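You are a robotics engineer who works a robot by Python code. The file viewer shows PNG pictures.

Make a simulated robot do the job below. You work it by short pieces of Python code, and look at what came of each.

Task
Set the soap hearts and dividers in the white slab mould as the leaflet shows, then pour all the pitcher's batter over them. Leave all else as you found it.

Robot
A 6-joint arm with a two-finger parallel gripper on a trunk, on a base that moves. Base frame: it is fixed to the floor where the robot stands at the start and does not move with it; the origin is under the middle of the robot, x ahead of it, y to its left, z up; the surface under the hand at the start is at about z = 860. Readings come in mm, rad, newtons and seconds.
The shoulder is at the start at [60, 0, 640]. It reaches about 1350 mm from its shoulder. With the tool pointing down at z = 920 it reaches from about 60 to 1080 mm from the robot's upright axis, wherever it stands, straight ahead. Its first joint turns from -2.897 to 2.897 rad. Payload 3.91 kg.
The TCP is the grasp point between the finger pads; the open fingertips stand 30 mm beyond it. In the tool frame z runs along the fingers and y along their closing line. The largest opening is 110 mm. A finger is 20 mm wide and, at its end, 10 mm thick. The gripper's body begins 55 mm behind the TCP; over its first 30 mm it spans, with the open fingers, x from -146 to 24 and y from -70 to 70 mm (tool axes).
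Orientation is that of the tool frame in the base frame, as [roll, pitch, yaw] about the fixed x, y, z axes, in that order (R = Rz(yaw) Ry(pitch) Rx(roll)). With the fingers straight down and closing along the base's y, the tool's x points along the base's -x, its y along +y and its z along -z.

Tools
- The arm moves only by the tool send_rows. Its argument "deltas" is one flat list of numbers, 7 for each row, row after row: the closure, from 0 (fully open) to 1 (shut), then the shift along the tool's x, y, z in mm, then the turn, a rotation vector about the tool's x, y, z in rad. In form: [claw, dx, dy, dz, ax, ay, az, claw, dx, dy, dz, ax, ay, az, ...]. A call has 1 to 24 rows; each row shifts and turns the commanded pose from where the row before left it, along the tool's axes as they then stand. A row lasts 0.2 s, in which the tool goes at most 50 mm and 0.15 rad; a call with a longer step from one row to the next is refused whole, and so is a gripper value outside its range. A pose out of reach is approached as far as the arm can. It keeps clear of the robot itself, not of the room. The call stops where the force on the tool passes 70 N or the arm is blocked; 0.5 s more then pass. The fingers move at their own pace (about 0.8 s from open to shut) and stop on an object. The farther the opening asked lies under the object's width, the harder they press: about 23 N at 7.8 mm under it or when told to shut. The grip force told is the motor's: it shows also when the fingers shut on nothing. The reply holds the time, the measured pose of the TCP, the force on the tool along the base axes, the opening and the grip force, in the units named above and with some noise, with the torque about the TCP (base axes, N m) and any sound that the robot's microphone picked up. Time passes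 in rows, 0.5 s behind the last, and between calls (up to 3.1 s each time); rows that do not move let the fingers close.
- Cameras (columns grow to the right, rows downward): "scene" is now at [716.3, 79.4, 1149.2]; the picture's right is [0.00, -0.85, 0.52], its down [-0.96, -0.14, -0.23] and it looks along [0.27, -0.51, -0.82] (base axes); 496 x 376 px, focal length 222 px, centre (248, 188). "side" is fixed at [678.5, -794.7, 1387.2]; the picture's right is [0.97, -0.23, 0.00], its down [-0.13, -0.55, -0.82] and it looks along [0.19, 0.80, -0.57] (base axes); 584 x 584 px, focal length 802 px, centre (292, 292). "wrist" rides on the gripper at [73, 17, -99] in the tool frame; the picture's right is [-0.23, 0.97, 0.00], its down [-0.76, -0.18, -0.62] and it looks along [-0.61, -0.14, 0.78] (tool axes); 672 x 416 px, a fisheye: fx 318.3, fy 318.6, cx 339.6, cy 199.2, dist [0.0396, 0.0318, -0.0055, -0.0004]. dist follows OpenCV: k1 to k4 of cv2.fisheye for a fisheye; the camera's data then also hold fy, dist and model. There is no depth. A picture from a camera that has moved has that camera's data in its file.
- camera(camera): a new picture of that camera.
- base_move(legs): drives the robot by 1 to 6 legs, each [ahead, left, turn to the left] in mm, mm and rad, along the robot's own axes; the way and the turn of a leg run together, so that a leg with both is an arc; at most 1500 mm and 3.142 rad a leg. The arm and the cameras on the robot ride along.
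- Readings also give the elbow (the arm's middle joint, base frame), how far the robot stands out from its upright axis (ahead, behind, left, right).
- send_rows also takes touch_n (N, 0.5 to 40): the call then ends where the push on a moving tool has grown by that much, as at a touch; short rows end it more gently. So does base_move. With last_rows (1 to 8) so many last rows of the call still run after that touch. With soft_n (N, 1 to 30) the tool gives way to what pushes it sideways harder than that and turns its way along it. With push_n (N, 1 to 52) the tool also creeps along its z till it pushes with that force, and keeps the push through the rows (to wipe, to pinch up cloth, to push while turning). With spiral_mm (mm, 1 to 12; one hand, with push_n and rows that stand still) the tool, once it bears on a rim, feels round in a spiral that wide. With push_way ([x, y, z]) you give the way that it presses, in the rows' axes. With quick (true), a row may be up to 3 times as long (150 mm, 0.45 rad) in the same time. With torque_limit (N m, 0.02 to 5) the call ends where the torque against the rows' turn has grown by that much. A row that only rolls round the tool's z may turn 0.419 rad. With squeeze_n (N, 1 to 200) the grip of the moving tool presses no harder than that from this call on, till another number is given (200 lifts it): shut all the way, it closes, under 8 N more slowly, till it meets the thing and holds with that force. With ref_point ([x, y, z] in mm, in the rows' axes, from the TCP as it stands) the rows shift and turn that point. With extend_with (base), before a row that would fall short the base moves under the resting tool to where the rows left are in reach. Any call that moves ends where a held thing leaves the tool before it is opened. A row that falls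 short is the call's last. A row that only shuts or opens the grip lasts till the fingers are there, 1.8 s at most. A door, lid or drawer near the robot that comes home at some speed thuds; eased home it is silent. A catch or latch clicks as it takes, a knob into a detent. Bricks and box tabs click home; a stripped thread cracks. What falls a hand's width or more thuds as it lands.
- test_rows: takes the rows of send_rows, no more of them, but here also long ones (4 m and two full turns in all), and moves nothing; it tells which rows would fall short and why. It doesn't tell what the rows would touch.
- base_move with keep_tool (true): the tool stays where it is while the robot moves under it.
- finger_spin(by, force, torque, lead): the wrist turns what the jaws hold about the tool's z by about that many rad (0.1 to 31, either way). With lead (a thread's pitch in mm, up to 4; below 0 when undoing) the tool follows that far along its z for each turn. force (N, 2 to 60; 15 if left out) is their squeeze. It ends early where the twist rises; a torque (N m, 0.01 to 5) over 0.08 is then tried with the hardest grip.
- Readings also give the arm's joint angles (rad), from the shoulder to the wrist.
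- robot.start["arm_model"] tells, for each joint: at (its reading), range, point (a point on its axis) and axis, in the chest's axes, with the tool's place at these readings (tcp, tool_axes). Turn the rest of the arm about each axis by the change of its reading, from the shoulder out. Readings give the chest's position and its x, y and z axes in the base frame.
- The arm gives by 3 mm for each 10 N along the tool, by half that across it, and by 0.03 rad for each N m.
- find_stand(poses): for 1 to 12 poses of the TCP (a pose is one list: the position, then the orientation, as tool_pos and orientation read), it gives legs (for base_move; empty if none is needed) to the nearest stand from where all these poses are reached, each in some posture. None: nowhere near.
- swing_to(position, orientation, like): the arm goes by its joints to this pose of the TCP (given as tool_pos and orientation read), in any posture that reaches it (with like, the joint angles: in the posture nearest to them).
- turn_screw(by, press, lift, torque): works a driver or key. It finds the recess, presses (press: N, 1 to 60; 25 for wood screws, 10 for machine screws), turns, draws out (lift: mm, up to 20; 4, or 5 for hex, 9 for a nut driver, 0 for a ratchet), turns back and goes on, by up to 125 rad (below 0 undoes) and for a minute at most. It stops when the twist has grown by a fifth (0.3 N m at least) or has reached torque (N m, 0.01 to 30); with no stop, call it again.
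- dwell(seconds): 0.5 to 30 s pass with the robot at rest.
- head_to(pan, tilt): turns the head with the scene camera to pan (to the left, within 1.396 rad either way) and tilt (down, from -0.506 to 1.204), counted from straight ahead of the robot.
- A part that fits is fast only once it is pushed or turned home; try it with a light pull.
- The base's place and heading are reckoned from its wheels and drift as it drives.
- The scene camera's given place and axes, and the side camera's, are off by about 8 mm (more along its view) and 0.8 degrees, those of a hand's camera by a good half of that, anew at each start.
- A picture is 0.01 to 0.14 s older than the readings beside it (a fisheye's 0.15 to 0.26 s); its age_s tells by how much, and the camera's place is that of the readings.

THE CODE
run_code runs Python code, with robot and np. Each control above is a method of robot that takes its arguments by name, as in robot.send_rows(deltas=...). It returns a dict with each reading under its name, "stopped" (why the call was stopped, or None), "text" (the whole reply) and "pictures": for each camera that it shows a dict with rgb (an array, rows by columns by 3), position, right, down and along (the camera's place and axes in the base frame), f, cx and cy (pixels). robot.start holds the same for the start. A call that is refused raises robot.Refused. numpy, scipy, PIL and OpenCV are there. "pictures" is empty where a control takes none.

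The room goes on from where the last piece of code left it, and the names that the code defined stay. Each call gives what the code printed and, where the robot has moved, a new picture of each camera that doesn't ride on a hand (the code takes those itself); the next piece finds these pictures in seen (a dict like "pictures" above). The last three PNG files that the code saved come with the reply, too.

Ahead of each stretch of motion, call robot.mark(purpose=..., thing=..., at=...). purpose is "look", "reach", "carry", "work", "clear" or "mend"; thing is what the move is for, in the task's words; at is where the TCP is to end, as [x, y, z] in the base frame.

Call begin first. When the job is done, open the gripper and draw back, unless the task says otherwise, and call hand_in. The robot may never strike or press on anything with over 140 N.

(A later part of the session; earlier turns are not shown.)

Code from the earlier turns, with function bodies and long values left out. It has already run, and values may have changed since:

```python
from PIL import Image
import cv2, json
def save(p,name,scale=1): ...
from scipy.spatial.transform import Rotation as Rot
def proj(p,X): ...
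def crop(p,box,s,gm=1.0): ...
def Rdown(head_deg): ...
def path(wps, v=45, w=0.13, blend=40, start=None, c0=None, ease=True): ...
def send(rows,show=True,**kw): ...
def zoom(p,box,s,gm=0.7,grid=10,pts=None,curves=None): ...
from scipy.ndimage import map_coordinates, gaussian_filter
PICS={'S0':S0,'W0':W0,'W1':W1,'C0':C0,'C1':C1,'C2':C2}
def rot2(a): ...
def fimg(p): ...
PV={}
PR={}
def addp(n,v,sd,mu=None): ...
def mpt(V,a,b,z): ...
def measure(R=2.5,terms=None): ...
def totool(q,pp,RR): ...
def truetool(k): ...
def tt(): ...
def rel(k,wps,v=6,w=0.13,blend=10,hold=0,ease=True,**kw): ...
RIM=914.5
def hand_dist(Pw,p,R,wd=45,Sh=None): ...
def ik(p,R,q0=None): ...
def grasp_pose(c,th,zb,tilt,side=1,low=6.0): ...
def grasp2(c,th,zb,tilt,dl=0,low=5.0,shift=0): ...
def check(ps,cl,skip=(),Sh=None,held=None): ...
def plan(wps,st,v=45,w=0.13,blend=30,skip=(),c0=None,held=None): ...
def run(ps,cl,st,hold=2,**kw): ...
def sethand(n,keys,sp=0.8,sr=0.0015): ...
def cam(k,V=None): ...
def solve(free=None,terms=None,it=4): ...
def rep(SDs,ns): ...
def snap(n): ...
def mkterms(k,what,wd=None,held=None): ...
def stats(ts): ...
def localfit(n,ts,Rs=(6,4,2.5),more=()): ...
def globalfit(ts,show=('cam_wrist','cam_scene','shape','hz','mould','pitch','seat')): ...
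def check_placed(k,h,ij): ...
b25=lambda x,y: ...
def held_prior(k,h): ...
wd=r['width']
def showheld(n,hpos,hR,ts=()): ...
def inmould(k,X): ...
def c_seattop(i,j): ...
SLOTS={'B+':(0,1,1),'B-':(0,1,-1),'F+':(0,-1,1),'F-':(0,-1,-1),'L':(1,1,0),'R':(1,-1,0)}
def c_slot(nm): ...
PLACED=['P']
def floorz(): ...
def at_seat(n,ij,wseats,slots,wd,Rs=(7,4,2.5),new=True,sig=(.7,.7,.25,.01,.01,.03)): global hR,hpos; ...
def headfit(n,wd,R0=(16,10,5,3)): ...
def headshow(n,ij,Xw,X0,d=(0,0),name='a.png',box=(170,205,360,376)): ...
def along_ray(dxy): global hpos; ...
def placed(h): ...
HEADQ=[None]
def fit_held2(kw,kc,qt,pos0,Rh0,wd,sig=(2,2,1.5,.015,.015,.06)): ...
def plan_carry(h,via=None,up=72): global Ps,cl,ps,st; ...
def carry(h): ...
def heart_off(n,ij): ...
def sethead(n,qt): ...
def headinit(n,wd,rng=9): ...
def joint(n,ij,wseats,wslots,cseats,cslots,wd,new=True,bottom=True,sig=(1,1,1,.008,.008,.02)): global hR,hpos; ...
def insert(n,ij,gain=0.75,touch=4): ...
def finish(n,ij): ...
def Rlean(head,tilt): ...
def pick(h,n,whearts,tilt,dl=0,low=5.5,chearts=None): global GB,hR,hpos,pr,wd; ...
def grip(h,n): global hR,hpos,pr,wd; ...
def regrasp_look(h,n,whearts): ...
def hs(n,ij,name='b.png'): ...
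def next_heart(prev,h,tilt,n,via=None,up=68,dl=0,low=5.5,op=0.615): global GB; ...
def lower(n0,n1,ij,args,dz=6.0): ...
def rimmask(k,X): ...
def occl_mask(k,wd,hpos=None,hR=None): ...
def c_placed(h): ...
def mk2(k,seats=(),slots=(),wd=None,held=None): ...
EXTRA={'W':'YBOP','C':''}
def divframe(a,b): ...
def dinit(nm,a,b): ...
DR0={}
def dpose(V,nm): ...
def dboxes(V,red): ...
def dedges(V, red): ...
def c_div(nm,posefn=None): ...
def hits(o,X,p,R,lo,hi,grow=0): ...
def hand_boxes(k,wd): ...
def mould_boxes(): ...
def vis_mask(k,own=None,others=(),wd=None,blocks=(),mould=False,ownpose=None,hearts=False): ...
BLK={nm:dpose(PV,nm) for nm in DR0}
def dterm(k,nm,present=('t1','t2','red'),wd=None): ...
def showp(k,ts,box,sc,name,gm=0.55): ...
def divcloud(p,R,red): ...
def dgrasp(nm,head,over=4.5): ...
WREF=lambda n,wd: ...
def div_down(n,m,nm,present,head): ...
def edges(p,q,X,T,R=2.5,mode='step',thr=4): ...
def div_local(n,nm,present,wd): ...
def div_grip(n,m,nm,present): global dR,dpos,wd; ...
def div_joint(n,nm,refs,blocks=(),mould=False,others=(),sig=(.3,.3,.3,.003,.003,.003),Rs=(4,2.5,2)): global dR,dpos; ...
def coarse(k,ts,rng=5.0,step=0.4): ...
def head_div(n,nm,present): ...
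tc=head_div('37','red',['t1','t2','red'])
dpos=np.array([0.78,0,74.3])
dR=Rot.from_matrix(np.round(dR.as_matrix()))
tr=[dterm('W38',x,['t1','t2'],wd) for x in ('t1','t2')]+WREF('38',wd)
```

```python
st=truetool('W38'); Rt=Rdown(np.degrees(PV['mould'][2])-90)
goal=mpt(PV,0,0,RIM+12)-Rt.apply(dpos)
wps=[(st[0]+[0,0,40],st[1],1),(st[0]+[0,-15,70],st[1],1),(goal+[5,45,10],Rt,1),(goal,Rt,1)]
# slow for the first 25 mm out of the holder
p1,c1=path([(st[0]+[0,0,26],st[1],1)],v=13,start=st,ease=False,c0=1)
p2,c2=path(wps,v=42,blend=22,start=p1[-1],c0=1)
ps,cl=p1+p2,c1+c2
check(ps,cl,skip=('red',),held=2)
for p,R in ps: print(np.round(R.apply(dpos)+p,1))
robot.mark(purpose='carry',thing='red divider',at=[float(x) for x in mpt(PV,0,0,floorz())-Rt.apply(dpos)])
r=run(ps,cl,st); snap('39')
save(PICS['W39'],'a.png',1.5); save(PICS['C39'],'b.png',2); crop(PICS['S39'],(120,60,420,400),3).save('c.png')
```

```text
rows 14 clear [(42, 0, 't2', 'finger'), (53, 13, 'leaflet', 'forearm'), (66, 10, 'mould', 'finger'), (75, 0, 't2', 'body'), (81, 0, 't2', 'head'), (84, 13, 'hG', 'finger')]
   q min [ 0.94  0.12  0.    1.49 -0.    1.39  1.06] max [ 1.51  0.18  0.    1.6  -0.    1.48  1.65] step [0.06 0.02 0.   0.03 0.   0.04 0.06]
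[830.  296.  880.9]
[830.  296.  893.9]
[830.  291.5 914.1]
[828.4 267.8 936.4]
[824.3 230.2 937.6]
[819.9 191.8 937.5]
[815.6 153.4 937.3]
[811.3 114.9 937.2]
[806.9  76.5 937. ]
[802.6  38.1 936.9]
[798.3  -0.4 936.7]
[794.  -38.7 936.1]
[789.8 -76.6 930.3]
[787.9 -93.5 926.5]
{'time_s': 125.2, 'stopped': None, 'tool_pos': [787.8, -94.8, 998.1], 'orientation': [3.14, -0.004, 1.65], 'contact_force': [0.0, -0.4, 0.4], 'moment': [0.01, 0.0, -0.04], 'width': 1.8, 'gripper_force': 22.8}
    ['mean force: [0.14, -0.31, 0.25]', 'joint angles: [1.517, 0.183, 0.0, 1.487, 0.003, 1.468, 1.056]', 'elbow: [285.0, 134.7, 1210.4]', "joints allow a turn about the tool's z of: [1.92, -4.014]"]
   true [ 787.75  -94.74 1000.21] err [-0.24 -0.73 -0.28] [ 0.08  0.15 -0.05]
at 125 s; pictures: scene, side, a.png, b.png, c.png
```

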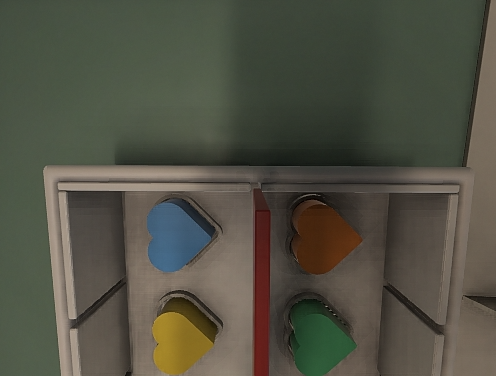

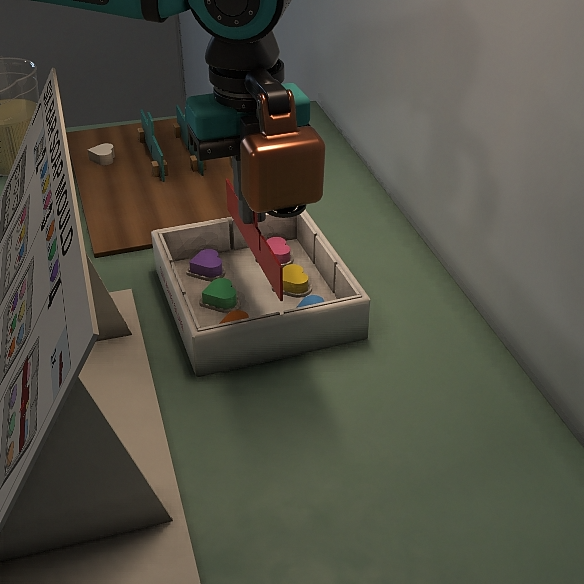

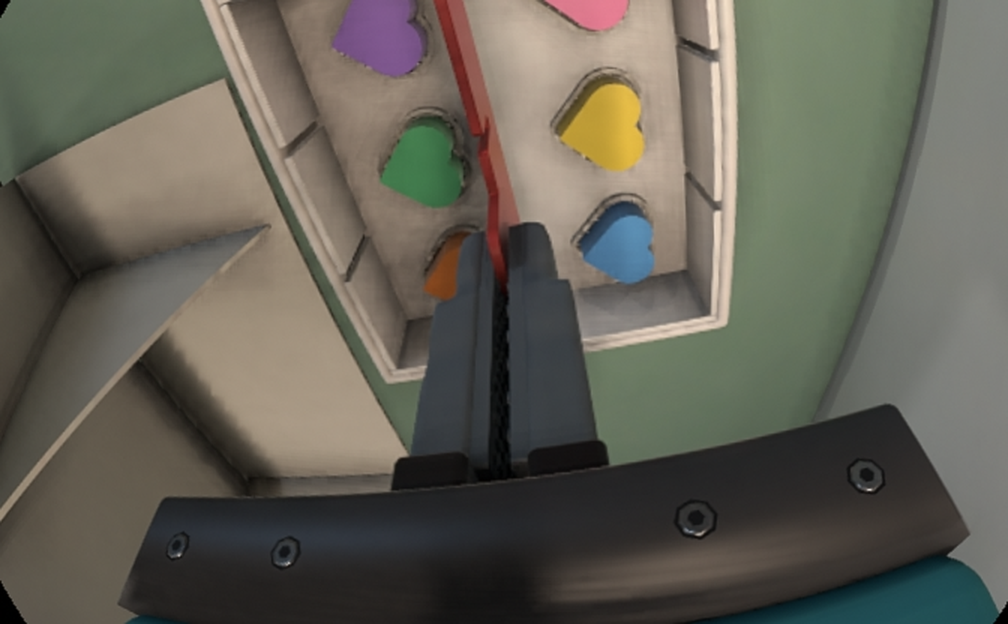

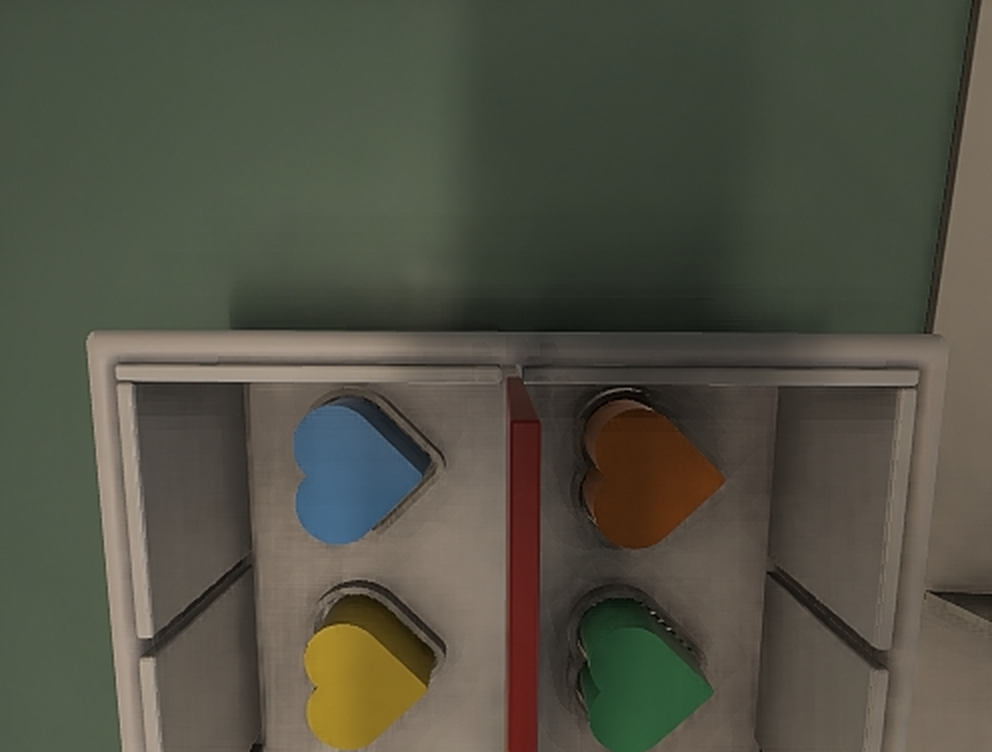

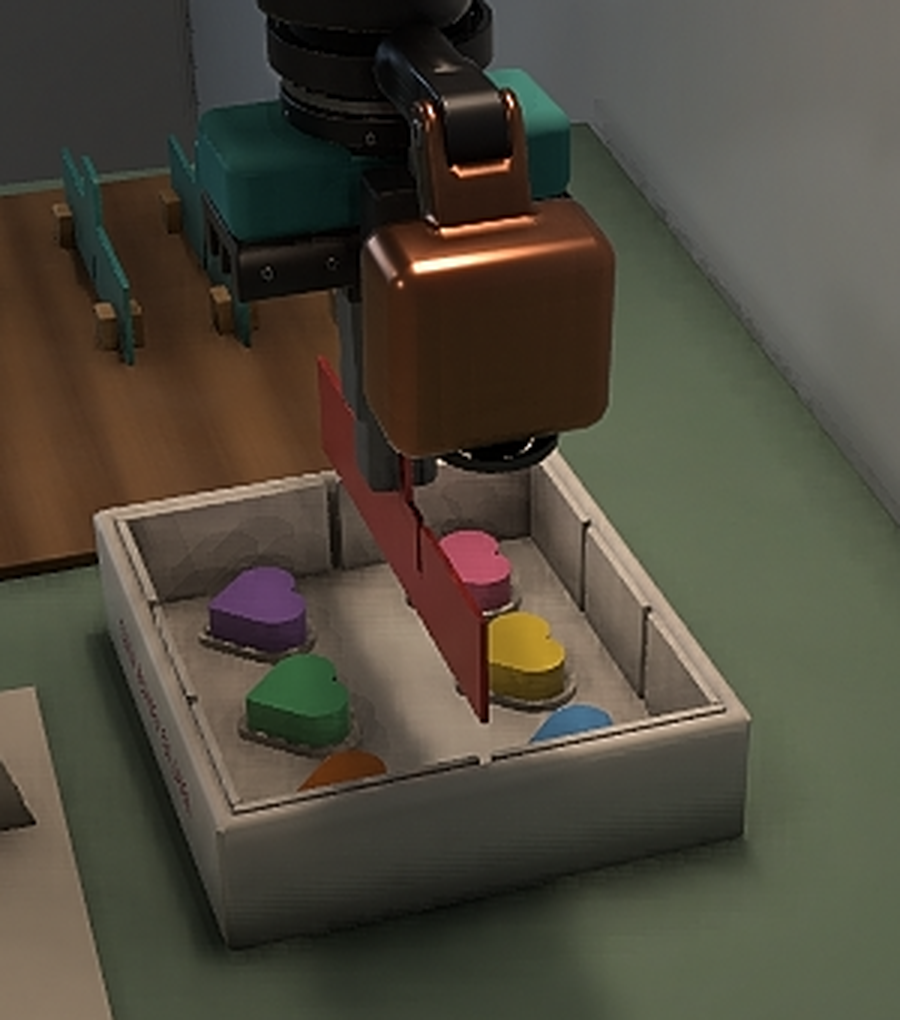

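```python
def heldpose(n):
    a,b=truetool('W'+n); return b.apply(dpos)+a,b*dR
def mmask(k,n,nm,placed=(),hearts=False,wd_=None):
    m1=vis_mask(k,None,placed,wd_ or wd,(),True,None,hearts)
    def mk(m,X):
        ok=m1(m,X)
        if nm:
            p,R=heldpose(n)
            for lo,hi in dboxes(PV,nm=='red'): ok&=~hits(cam(k)['position'],X,p,R,lo,hi,1.2)
        return ok
    return mk
def c_lin(side):
    # top edge of the liner's inner face
    def fn(V,q):
        A,B,ZL,s_,o=V['liner']; R2=rot2(V['mould'][2])
        if side in 'BF':
            sg=1 if side=='B' else -1; ss=[s for s in np.linspace(-86,86,30) if abs(abs(s)-o)>5]; X=[mpt(V,sg*A,s,ZL) for s in ss]; T=np.r_[R2@[0,1],0]
        else:
            sg=1 if side=='L' else -1; ss=[s for s in np.linspace(-76,76,28) if abs(s)>6]; X=[mpt(V,s,sg*B,ZL) for s in ss]; T=np.r_[R2@[1,0],0]
        return np.array(X),np.tile(T,(len(X),1))
    return fn
def mrefs(n,nm,placed=(),cams='WC',wd_=None):
    ts=[]
    for c in cams:
        k=c+n
        for h in PLACED: ts.append(dict(pic=k,fn=c_placed(h),deps=[],mode='chroma',sd=0.6,mask=mmask(k,n,nm,placed,h,wd_),name='set'+h))
        for s in SLOTS: ts.append(dict(pic=k,fn=c_slot(s),deps=['mould','liner'],mode='up',sd=0.5,mask=mmask(k,n,nm,placed,True,wd_),name='slot'+s))
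    return ts
n='39'
PR['hand_'+n]=(np.zeros(6),np.array([3.]*3+[.003]*3))
tw=mrefs(n,'red',cams='W')
for R_ in (7,4,2.5): measure(R_,tw); S=solve(free=['hand_'+n],terms=tw,it=3)
stats(tw); rep(S,['hand_'+n])
sethead(n,HEADQ[0]); tc=mrefs(n,'red',cams='C')
for R_ in (6,4,2.5): measure(R_,tc); S=solve(free=['pic_C'+n],terms=tc,it=3)
stats(tc); print(PV['pic_C'+n]-PR['pic_C'+n][0])
showp('W'+n,tw,(100,0,580,300),2,'a.png'); showp('C'+n,tc,(30,150,490,376),2.5,'b.png')
```

```text
[('W39', 'setP', 16, 0.98), ('W39', 'setB', 44, 0.62), ('W39', 'setY', 37, 0.68), ('W39', 'setO', 14, 0.32), ('W39', 'setG', 44, 0.4), ('W39', 'setV', 30, 0.55), ('W39', 'slotB+', 16, 0.23), ('W39', 'slotB-', 15, 0.16), ('W39', 'slotF+', 13, 0.21), ('W39', 'slotF-', 15, 0.26), ('W39', 'slotL', 0, None), ('W39', 'slotR', 0, None)]
hand_39 [ 0.21 -0.    1.16  0.24 -0.03  0.16] +- [0.58 0.47 0.34 0.13 0.14 0.05]
[('C39', 'setP', 0, None), ('C39', 'setB', 44, 1.06), ('C39', 'setY', 41, 0.42), ('C39', 'setO', 44, 0.53), ('C39', 'setG', 36, 0.57), ('C39', 'setV', 0, None), ('C39', 'slotB+', 0, None), ('C39', 'slotB-', 16, 0.17), ('C39', 'slotF+', 0, None), ('C39', 'slotF-', 16, 0.32), ('C39', 'slotL', 0, None), ('C39', 'slotR', 0, None)]
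[ 0.09  0.26 -0.19  0.    0.    0.  ]
at 125 s; pictures: a.png, b.png
```

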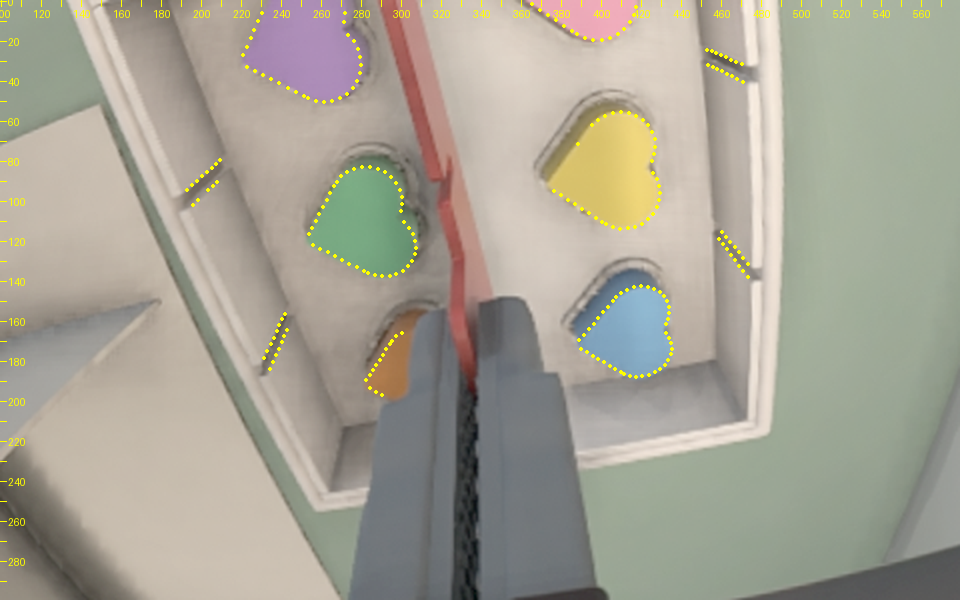

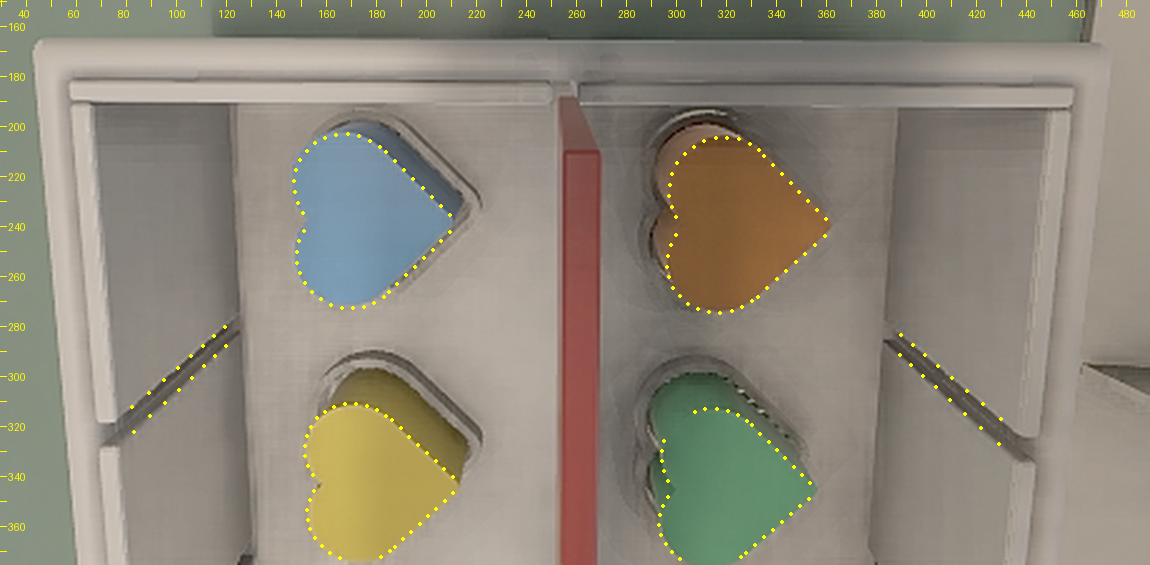

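```python
def tomould(X):
    X=np.atleast_2d(X); m=PV['mould']; return np.c_[(X[:,:2]-m[:2])@rot2(m[2]),X[:,2]]
def ends(n,nm):
    p,R=heldpose(n); hl=PV['dshape'][0 if nm=='red' else 1]
    E=tomould(R.apply([[hl,0,0],[-hl,0,0],[hl,0,40],[-hl,0,40]])+p); print('ends bottom',E[0],E[1],' top',E[2],E[3]); return E
th=div_joint('39','red',tw+tc,mould=False,sig=(.5,.5,.5,.01,.005,.005))
E=ends('39','red')
k='C39'; q=cam(k)
A,B,ZL,s_,o=PV['liner']
pts=proj(q,[mpt(PV,e*2.48,-b,ZL) for e in (1,-1) for b in (B,B+4)])
p,R=heldpose('39'); pts2=proj(q,R.apply([[-95.9,e*1.3,z] for e in (1,-1) for z in (0,40)])+p)
zoom(PICS[k],(225,160,290,220),14,0.6,pts=np.r_[pts,pts2]).save('b.png')
k='S39'; q=cam(k); pts=proj(q,[mpt(PV,e*2.48,b*B,z) for e in (1,-1) for b in (1,-1) for z in (ZL,ZL-20)]); pts2=proj(q,R.apply([[sx*95.9,e*1.3,z] for e in (1,-1) for z in (0,40) for sx in (1,-1)])+p)
zoom(PICS[k],(205,165,315,330),6,0.6,pts=np.r_[pts,pts2]).save('c.png')
```

```text
[('W39', 'setP', 16, 1.03), ('W39', 'setB', 44, 0.59), ('W39', 'setY', 33, 0.69), ('W39', 'setO', 14, 0.29), ('W39', 'setG', 44, 0.45), ('W39', 'setV', 30, 0.49), ('W39', 'slotB+', 16, 0.26), ('W39', 'slotB-', 15, 0.16), ('W39', 'slotF+', 12, 0.14), ('W39', 'slotF-', 16, 0.3), ('W39', 'slotL', 0, None), ('W39', 'slotR', 0, None), ('C39', 'setP', 0, None), ('C39', 'setB', 39, 0.91), ('C39', 'setY', 41, 0.37), ('C39', 'setO', 44, 0.61), ('C39', 'setG', 34, 0.51), ('C39', 'setV', 0, None), ('C39', 'slotB+', 0, None), ('C39', 'slotB-', 16, 0.15), ('C39', 'slotF+', 0, None), ('C39', 'slotF-', 16, 0.36), ('C39', 'slotL', 0, None), ('C39', 'slotR', 0, None), ('W39', 'held', 30, 0.1), ('C39', 'held', 35, 0.57)]
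held moved [0.26 0.35 0.21 0.91 0.04 0.04] +- [0.2  0.14 0.43 0.15 0.24 0.1 ]
in hand [ 0.77 -0.3  73.73] [ 0.01 -0.07  0.16]
ends bottom [ -0.81  96.2  927.88] [  0.22 -95.6  926.69]  top [ -0.76  95.96 967.88] [  0.26 -95.85 966.69]
at 125 s; pictures: a.png, b.png, c.png
```

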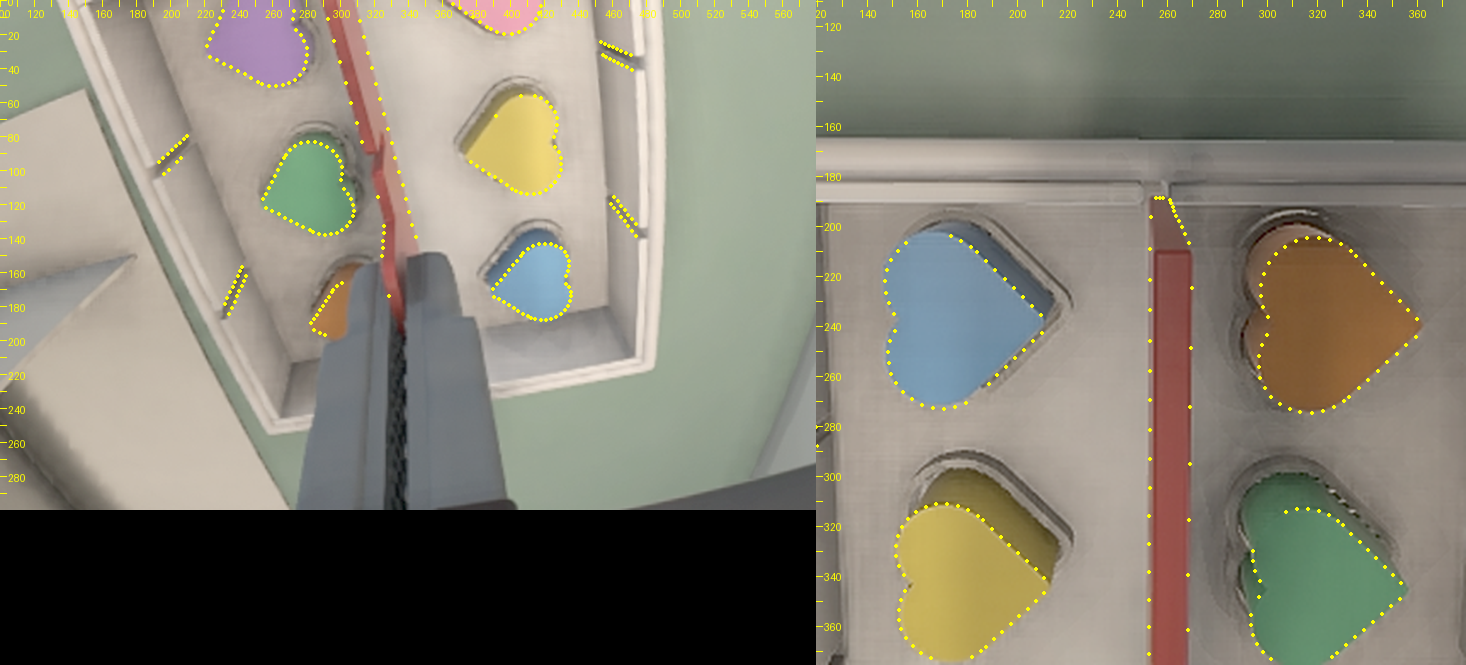

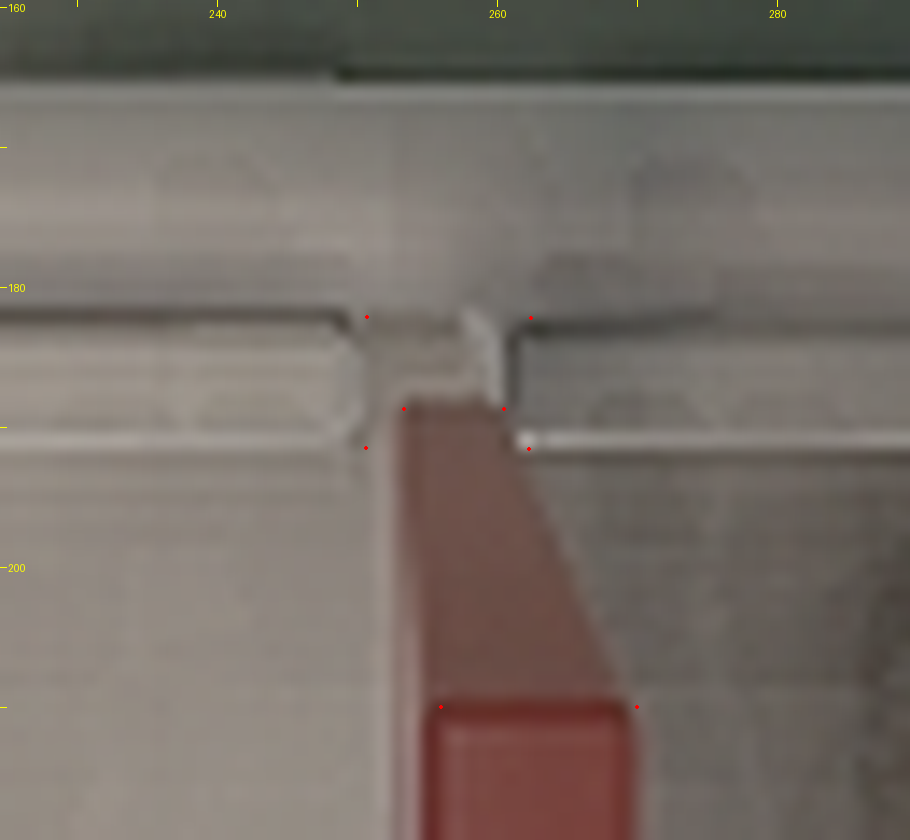

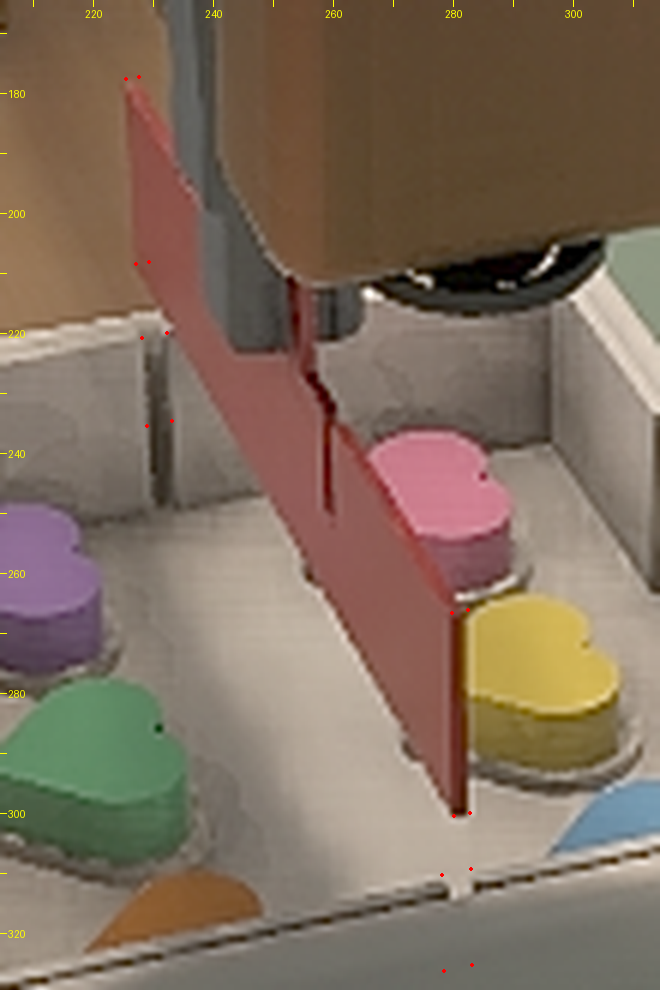

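```python
def divtarget(nm,z,dx=0,dy=0,dyaw=0):
    # tool pose that puts the held divider upright at its slots with its bottom at z
    if nm=='red': P=mpt(PV,dx,dy,z); yaw=PV['mould'][2]+np.pi/2
    else: P=mpt(PV,dx,SIDE[nm]*PV['liner'][4]+dy,z); yaw=PV['mould'][2]
    a,b=tt(); u=(b*dR).apply([1,0,0])
    if u[0]*np.cos(yaw)+u[1]*np.sin(yaw)<0: yaw+=np.pi
    Rt=Rot.from_euler('z',yaw+np.radians(dyaw))*dR.inv(); return P-Rt.apply(dpos),Rt
def divfit(n,nm,placed=(),sig=(.3,.3,.3,.004,.004,.003),R0=(5,3)):
    PV['hand_'+n]=PV['hand_'+LAST[0]].copy(); PR['hand_'+n]=(PV['hand_'+n].copy(),np.array([2.5]*3+[.002]*3))
    tw=mrefs(n,nm,placed,'W')
    for R_ in R0: measure(R_,tw); S=solve(free=['hand_'+n],terms=tw,it=3)
    sethead(n,HEADQ[0]); tc=mrefs(n,nm,placed,'C')
    for R_ in R0: measure(R_,tc); solve(free=['pic_C'+n],terms=tc,it=3)
    refs=[t for t in tw+tc if t['ok'].any()]
    th=div_joint(n,nm,refs,mould=True,others=placed,sig=sig); print('hand',PV['hand_'+n]*[1,1,1,57.3,57.3,57.3]); LAST[0]=n
    return ends(n,nm)
LAST=['39']
T=divtarget('red',916.5,dx=0.15)
a,b=truetool('W39'); print(T[0]-a,np.degrees((T[1]*b.inv()).as_rotvec()))
r=rel('W39',[(T[0],T[1],1)],v=6,hold=2); snap('40'); E=divfit('40','red')
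def slotview(n,nm):
    k='C'+n; q=cam(k); A,B,ZL,s_,o=PV['liner']; p,R=heldpose(n); hl=PV['dshape'][0 if nm=='red' else 1]
    if nm=='red': P=[mpt(PV,e*2.4,-b,ZL) for e in (1,-1) for b in (B,B+4)]
    else: P=[mpt(PV,a_,SIDE[nm]*o+e*2.4,ZL) for e in (1,-1) for a_ in (A,A+4)]
    pts=proj(q,P); sx=np.sign(R.inv().apply(np.mean(P,0)-p)[0]); pts2=proj(q,R.apply([[sx*hl,e*1.3,z] for e in (1,-1) for z in (0,40)])+p); c=pts.mean(0).astype(int)
    zoom(PICS[k],(c[0]-30,c[1]-25,c[0]+35,c[1]+35),12,0.6,pts=np.r_[pts,pts2]).save('b.png')
    k='S'+n; q=cam(k); D=R.apply([[sx*hl,e*1.3,z] for e in (1,-1) for z in (0,40) for sx in (1,-1)])+p; uv=proj(q,D); lo=uv.min(0).astype(int)-20; hi=uv.max(0).astype(int)+25
    zoom(PICS[k],(lo[0],lo[1],hi[0],hi[1]),6,0.6,pts=uv).save('c.png')
slotview('40','red')
```

```text
[  0.35   0.18 -10.78] [-0.35 -0.09 -0.31]
{'time_s': 126.2, 'stopped': None, 'tool_pos': [790.1, -95.3, 986.0], 'orientation': [3.135, 0.007, 1.641], 'contact_force': [0.6, 0.5, -0.3], 'moment': [0.02, 0.02, -0.01], 'width': 1.8, 'gripper_force': 23.1}
    ['mean force: [-0.05, 0.03, -0.12]', 'joint angles: [1.513, 0.183, 0.0, 1.508, -0.002, 1.438, 1.068]', 'elbow: [287.8, 137.4, 1211.9]', "joints allow a turn about the tool's z of: [1.92, -4.014]"]
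[('W40', 'setP', 16, 1.04), ('W40', 'setB', 43, 0.51), ('W40', 'setY', 32, 0.7), ('W40', 'setO', 13, 0.3), ('W40', 'setG', 44, 0.42), ('W40', 'setV', 31, 0.37), ('W40', 'slotB+', 16, 0.23), ('W40', 'slotB-', 16, 0.11), ('W40', 'slotF+', 12, 0.19), ('W40', 'slotF-', 16, 0.22), ('C40', 'setB', 37, 0.87), ('C40', 'setY', 26, 0.45), ('C40', 'setO', 44, 0.45), ('C40', 'setG', 23, 0.71), ('C40', 'slotB-', 16, 0.19), ('C40', 'slotF-', 16, 0.24), ('W40', 'held', 31, 0.17), ('C40', 'held', 35, 0.94)]
held moved [-0.03  0.13 -0.01  0.13 -0.03 -0.03] +- [0.16 0.11 0.28 0.12 0.2  0.08]
in hand [ 0.69 -0.37 73.63] [ 0.13 -0.13  0.11]
hand [ 0.2   0.33  1.5   0.23 -0.07  0.17]
ends bottom [  2.1  95.3 916.6] [  1.14 -96.51 916.82]  top [  1.97  95.35 956.6 ] [  1.01 -96.46 956.82]
at 126 s; pictures: scene, side, a.png, b.png, c.png
```

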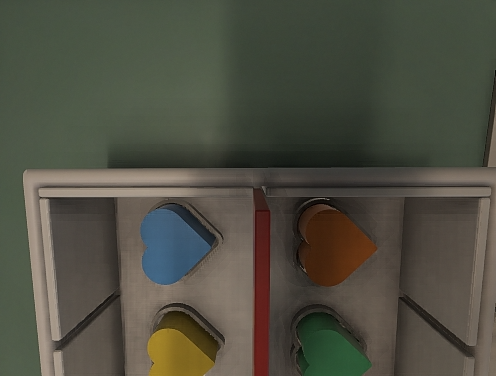

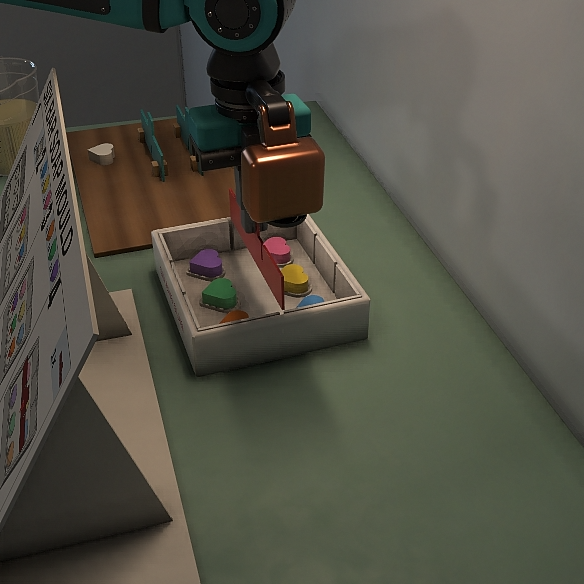

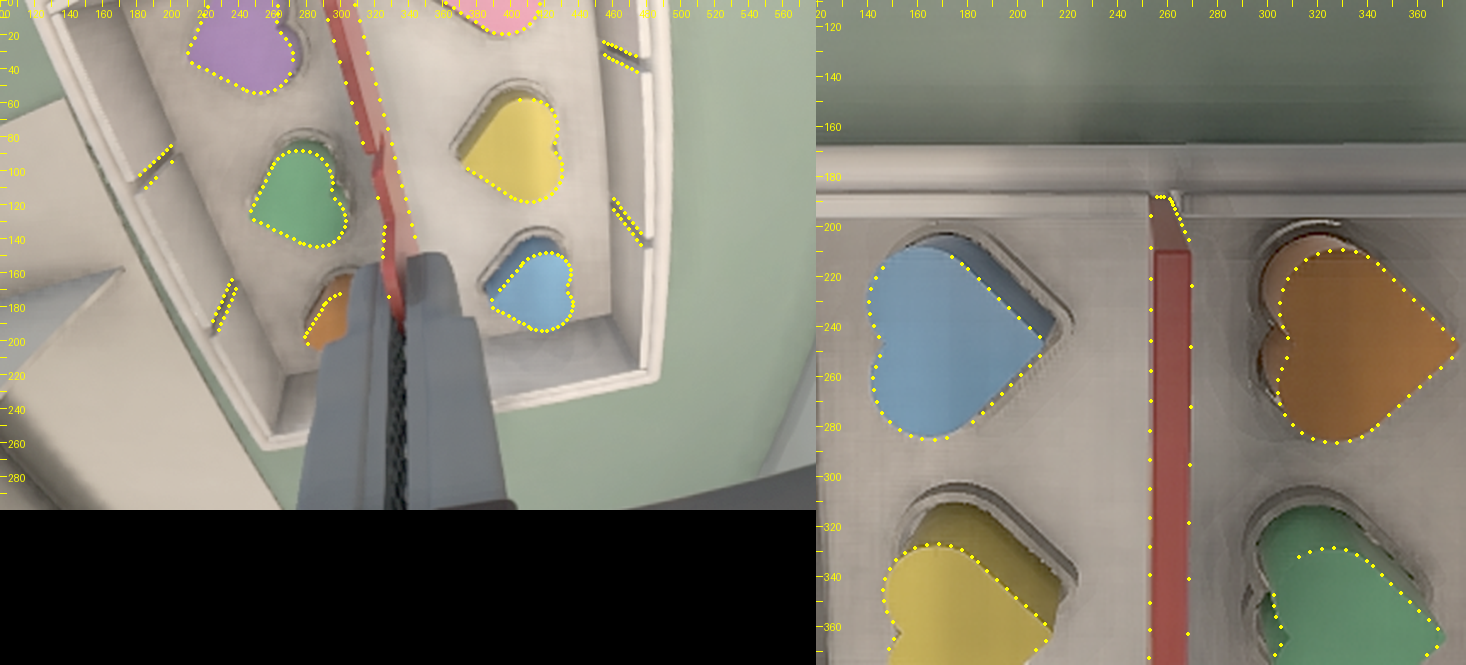

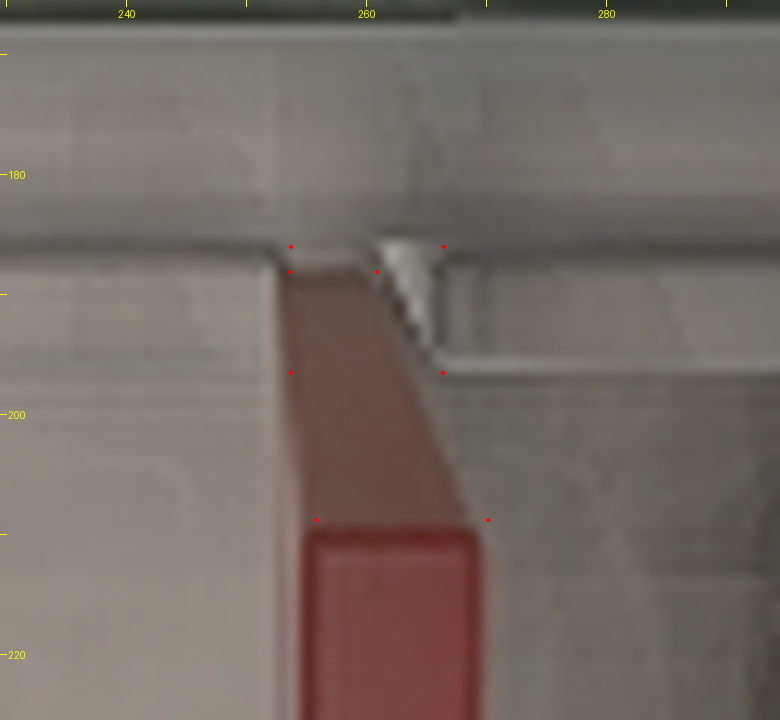

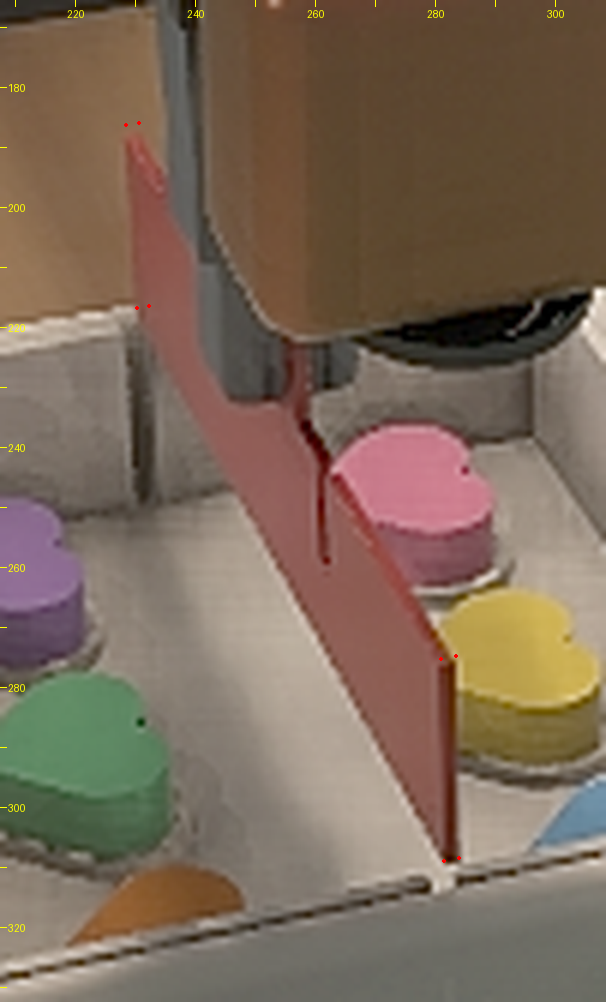

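```python
T=divtarget('red',915.6,dx=0.15,dyaw=-0.05)
a,b=truetool('W40'); print(T[0]-a,np.degrees((T[1]*b.inv()).as_rotvec()))
r=rel('W40',[(T[0],T[1],1)],v=6,hold=2); snap('41'); E=divfit('41','red'); slotview('41','red')
```

```text
[-1.26  0.42 -1.11] [0.05 0.19 0.24]
{'time_s': 127.0, 'stopped': None, 'tool_pos': [789.4, -96.5, 985.4], 'orientation': [3.136, 0.006, 1.65], 'contact_force': [-0.1, 0.8, 0.3], 'moment': [-0.01, -0.03, 0.01], 'width': 1.8, 'gripper_force': 22.8}
    ['mean force: [-0.2, 0.1, -0.02]', 'joint angles: [1.515, 0.183, 0.0, 1.511, -0.002, 1.438, 1.058]', 'elbow: [284.6, 138.8, 1215.2]', "joints allow a turn about the tool's z of: [1.92, -4.014]"]
[('W41', 'setP', 16, 0.93), ('W41', 'setB', 44, 0.56), ('W41', 'setY', 32, 0.48), ('W41', 'setO', 13, 0.29), ('W41', 'setG', 44, 0.36), ('W41', 'setV', 32, 0.31), ('W41', 'slotB+', 16, 0.16), ('W41', 'slotB-', 16, 0.17), ('W41', 'slotF+', 13, 0.1), ('W41', 'slotF-', 16, 0.24), ('C41', 'setB', 39, 1.15), ('C41', 'setY', 26, 0.31), ('C41', 'setO', 44, 0.46), ('C41', 'setG', 22, 0.64), ('C41', 'slotB-', 16, 0.15), ('C41', 'slotF-', 16, 0.35), ('W41', 'held', 31, 0.17), ('C41', 'held', 34, 0.86)]
held moved [-0.21  0.1  -0.04  0.   -0.01 -0.06] +- [0.19 0.11 0.28 0.12 0.2  0.08]
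in hand [ 0.43 -0.42 73.63] [ 0.08 -0.15  0.04]
hand [-0.03  0.85  1.39  0.27 -0.01  0.25]
ends bottom [  0.4   95.49 915.99] [  1.04 -96.32 916.03]  top [  0.36  95.5  955.99] [  1.   -96.31 956.03]
at 127 s; pictures: scene, side, a.png, b.png, c.png
```

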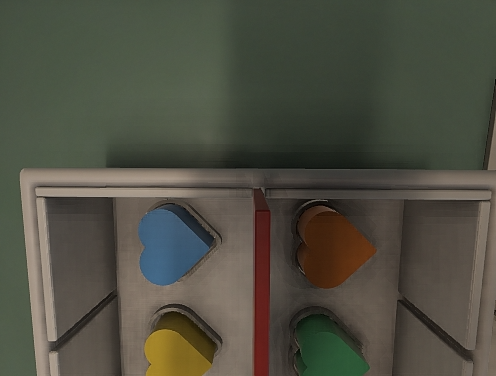

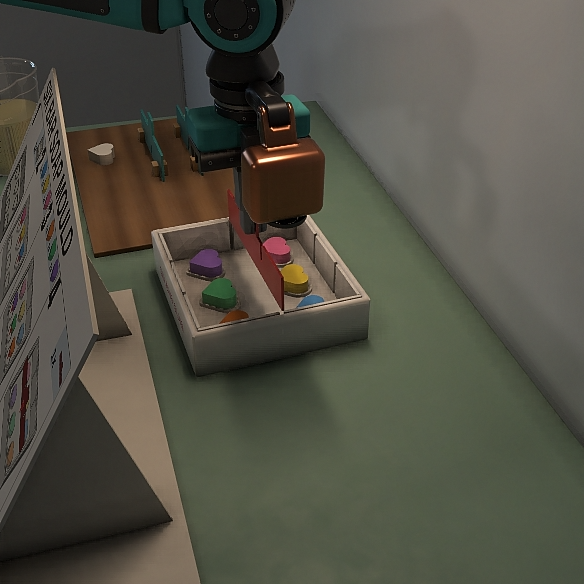

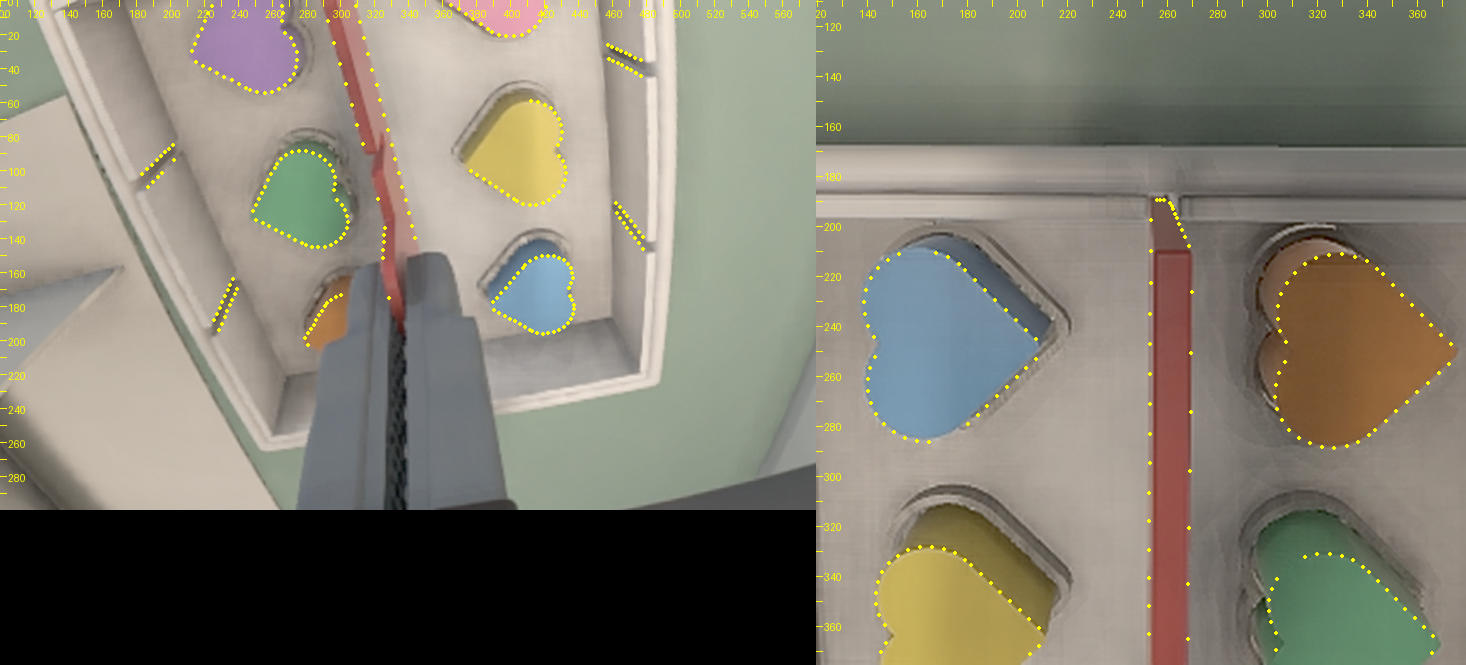

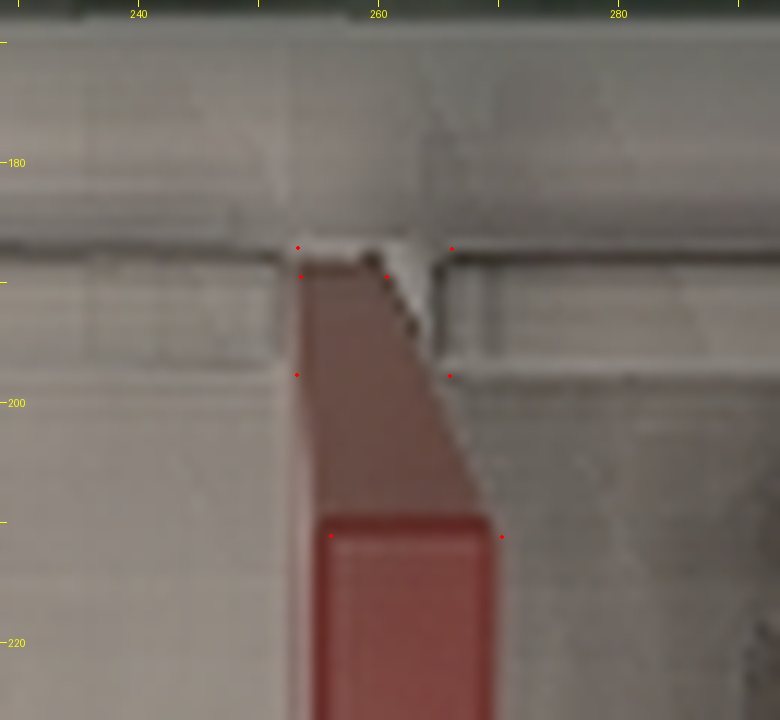

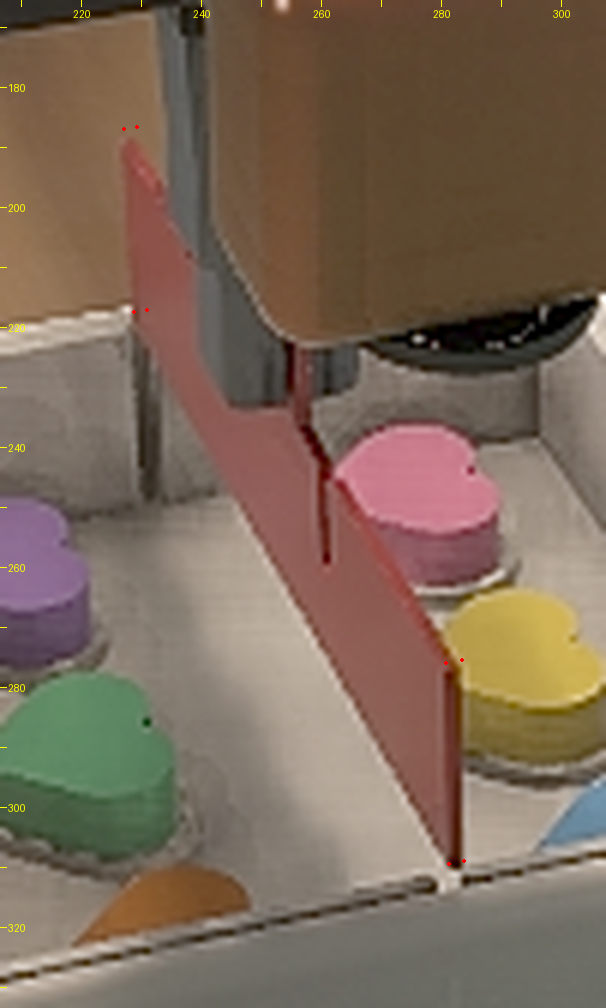

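```python
a,b=truetool('W41'); d=np.r_[rot2(PV['mould'][2])@[-0.6,0.7],0]
r=rel('W41',[(a+d+[0,0,-0.8],b,1),(a+d+[0,0,-9],b,1)],v=1.6,blend=0.3,hold=2,ease=False,touch_n=3.5); snap('42'); E=divfit('42','red'); slotview('42','red')
```

```text
{'time_s': 128.7, 'stopped': None, 'tool_pos': [787.5, -94.7, 976.3], 'orientation': [3.136, 0.006, 1.648], 'contact_force': [1.1, 0.1, -0.6], 'moment': [-0.01, -0.01, -0.01], 'width': 1.8, 'gripper_force': 22.6}
    ['mean force: [0.47, 0.22, -0.1]', 'joint angles: [1.515, 0.182, 0.0, 1.529, -0.002, 1.419, 1.059]', 'elbow: [284.6, 138.8, 1215.2]', "joints allow a turn about the tool's z of: [1.92, -4.014]"]
[('W42', 'setP', 15, 0.67), ('W42', 'setB', 43, 0.32), ('W42', 'setY', 35, 0.66), ('W42', 'setO', 12, 0.32), ('W42', 'setG', 44, 0.58), ('W42', 'setV', 32, 0.34), ('W42', 'slotB+', 16, 0.3), ('W42', 'slotB-', 16, 0.13), ('W42', 'slotF+', 14, 0.13), ('W42', 'slotF-', 16, 0.19), ('C42', 'setB', 39, 0.83), ('C42', 'setY', 19, 0.49), ('C42', 'setO', 44, 0.51), ('C42', 'setG', 17, 0.82), ('C42', 'slotB-', 16, 0.21), ('C42', 'slotF-', 16, 0.26), ('W42', 'held', 30, 0.19), ('C42', 'held', 28, 0.91)]
held moved [ 0.36 -0.05  0.02  0.07  0.04  0.06] +- [0.21 0.1  0.28 0.12 0.2  0.08]
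in hand [ 0.77 -0.3  73.47] [ 0.11 -0.11  0.08]
hand [ 0.16  1.39  0.65  0.35 -0.    0.21]
ends bottom [ -0.83  95.64 906.41] [ -0.37 -96.16 906.66]  top [ -0.9   95.7  946.41] [ -0.44 -96.11 946.66]
at 129 s; pictures: scene, side, a.png, b.png, c.png
```

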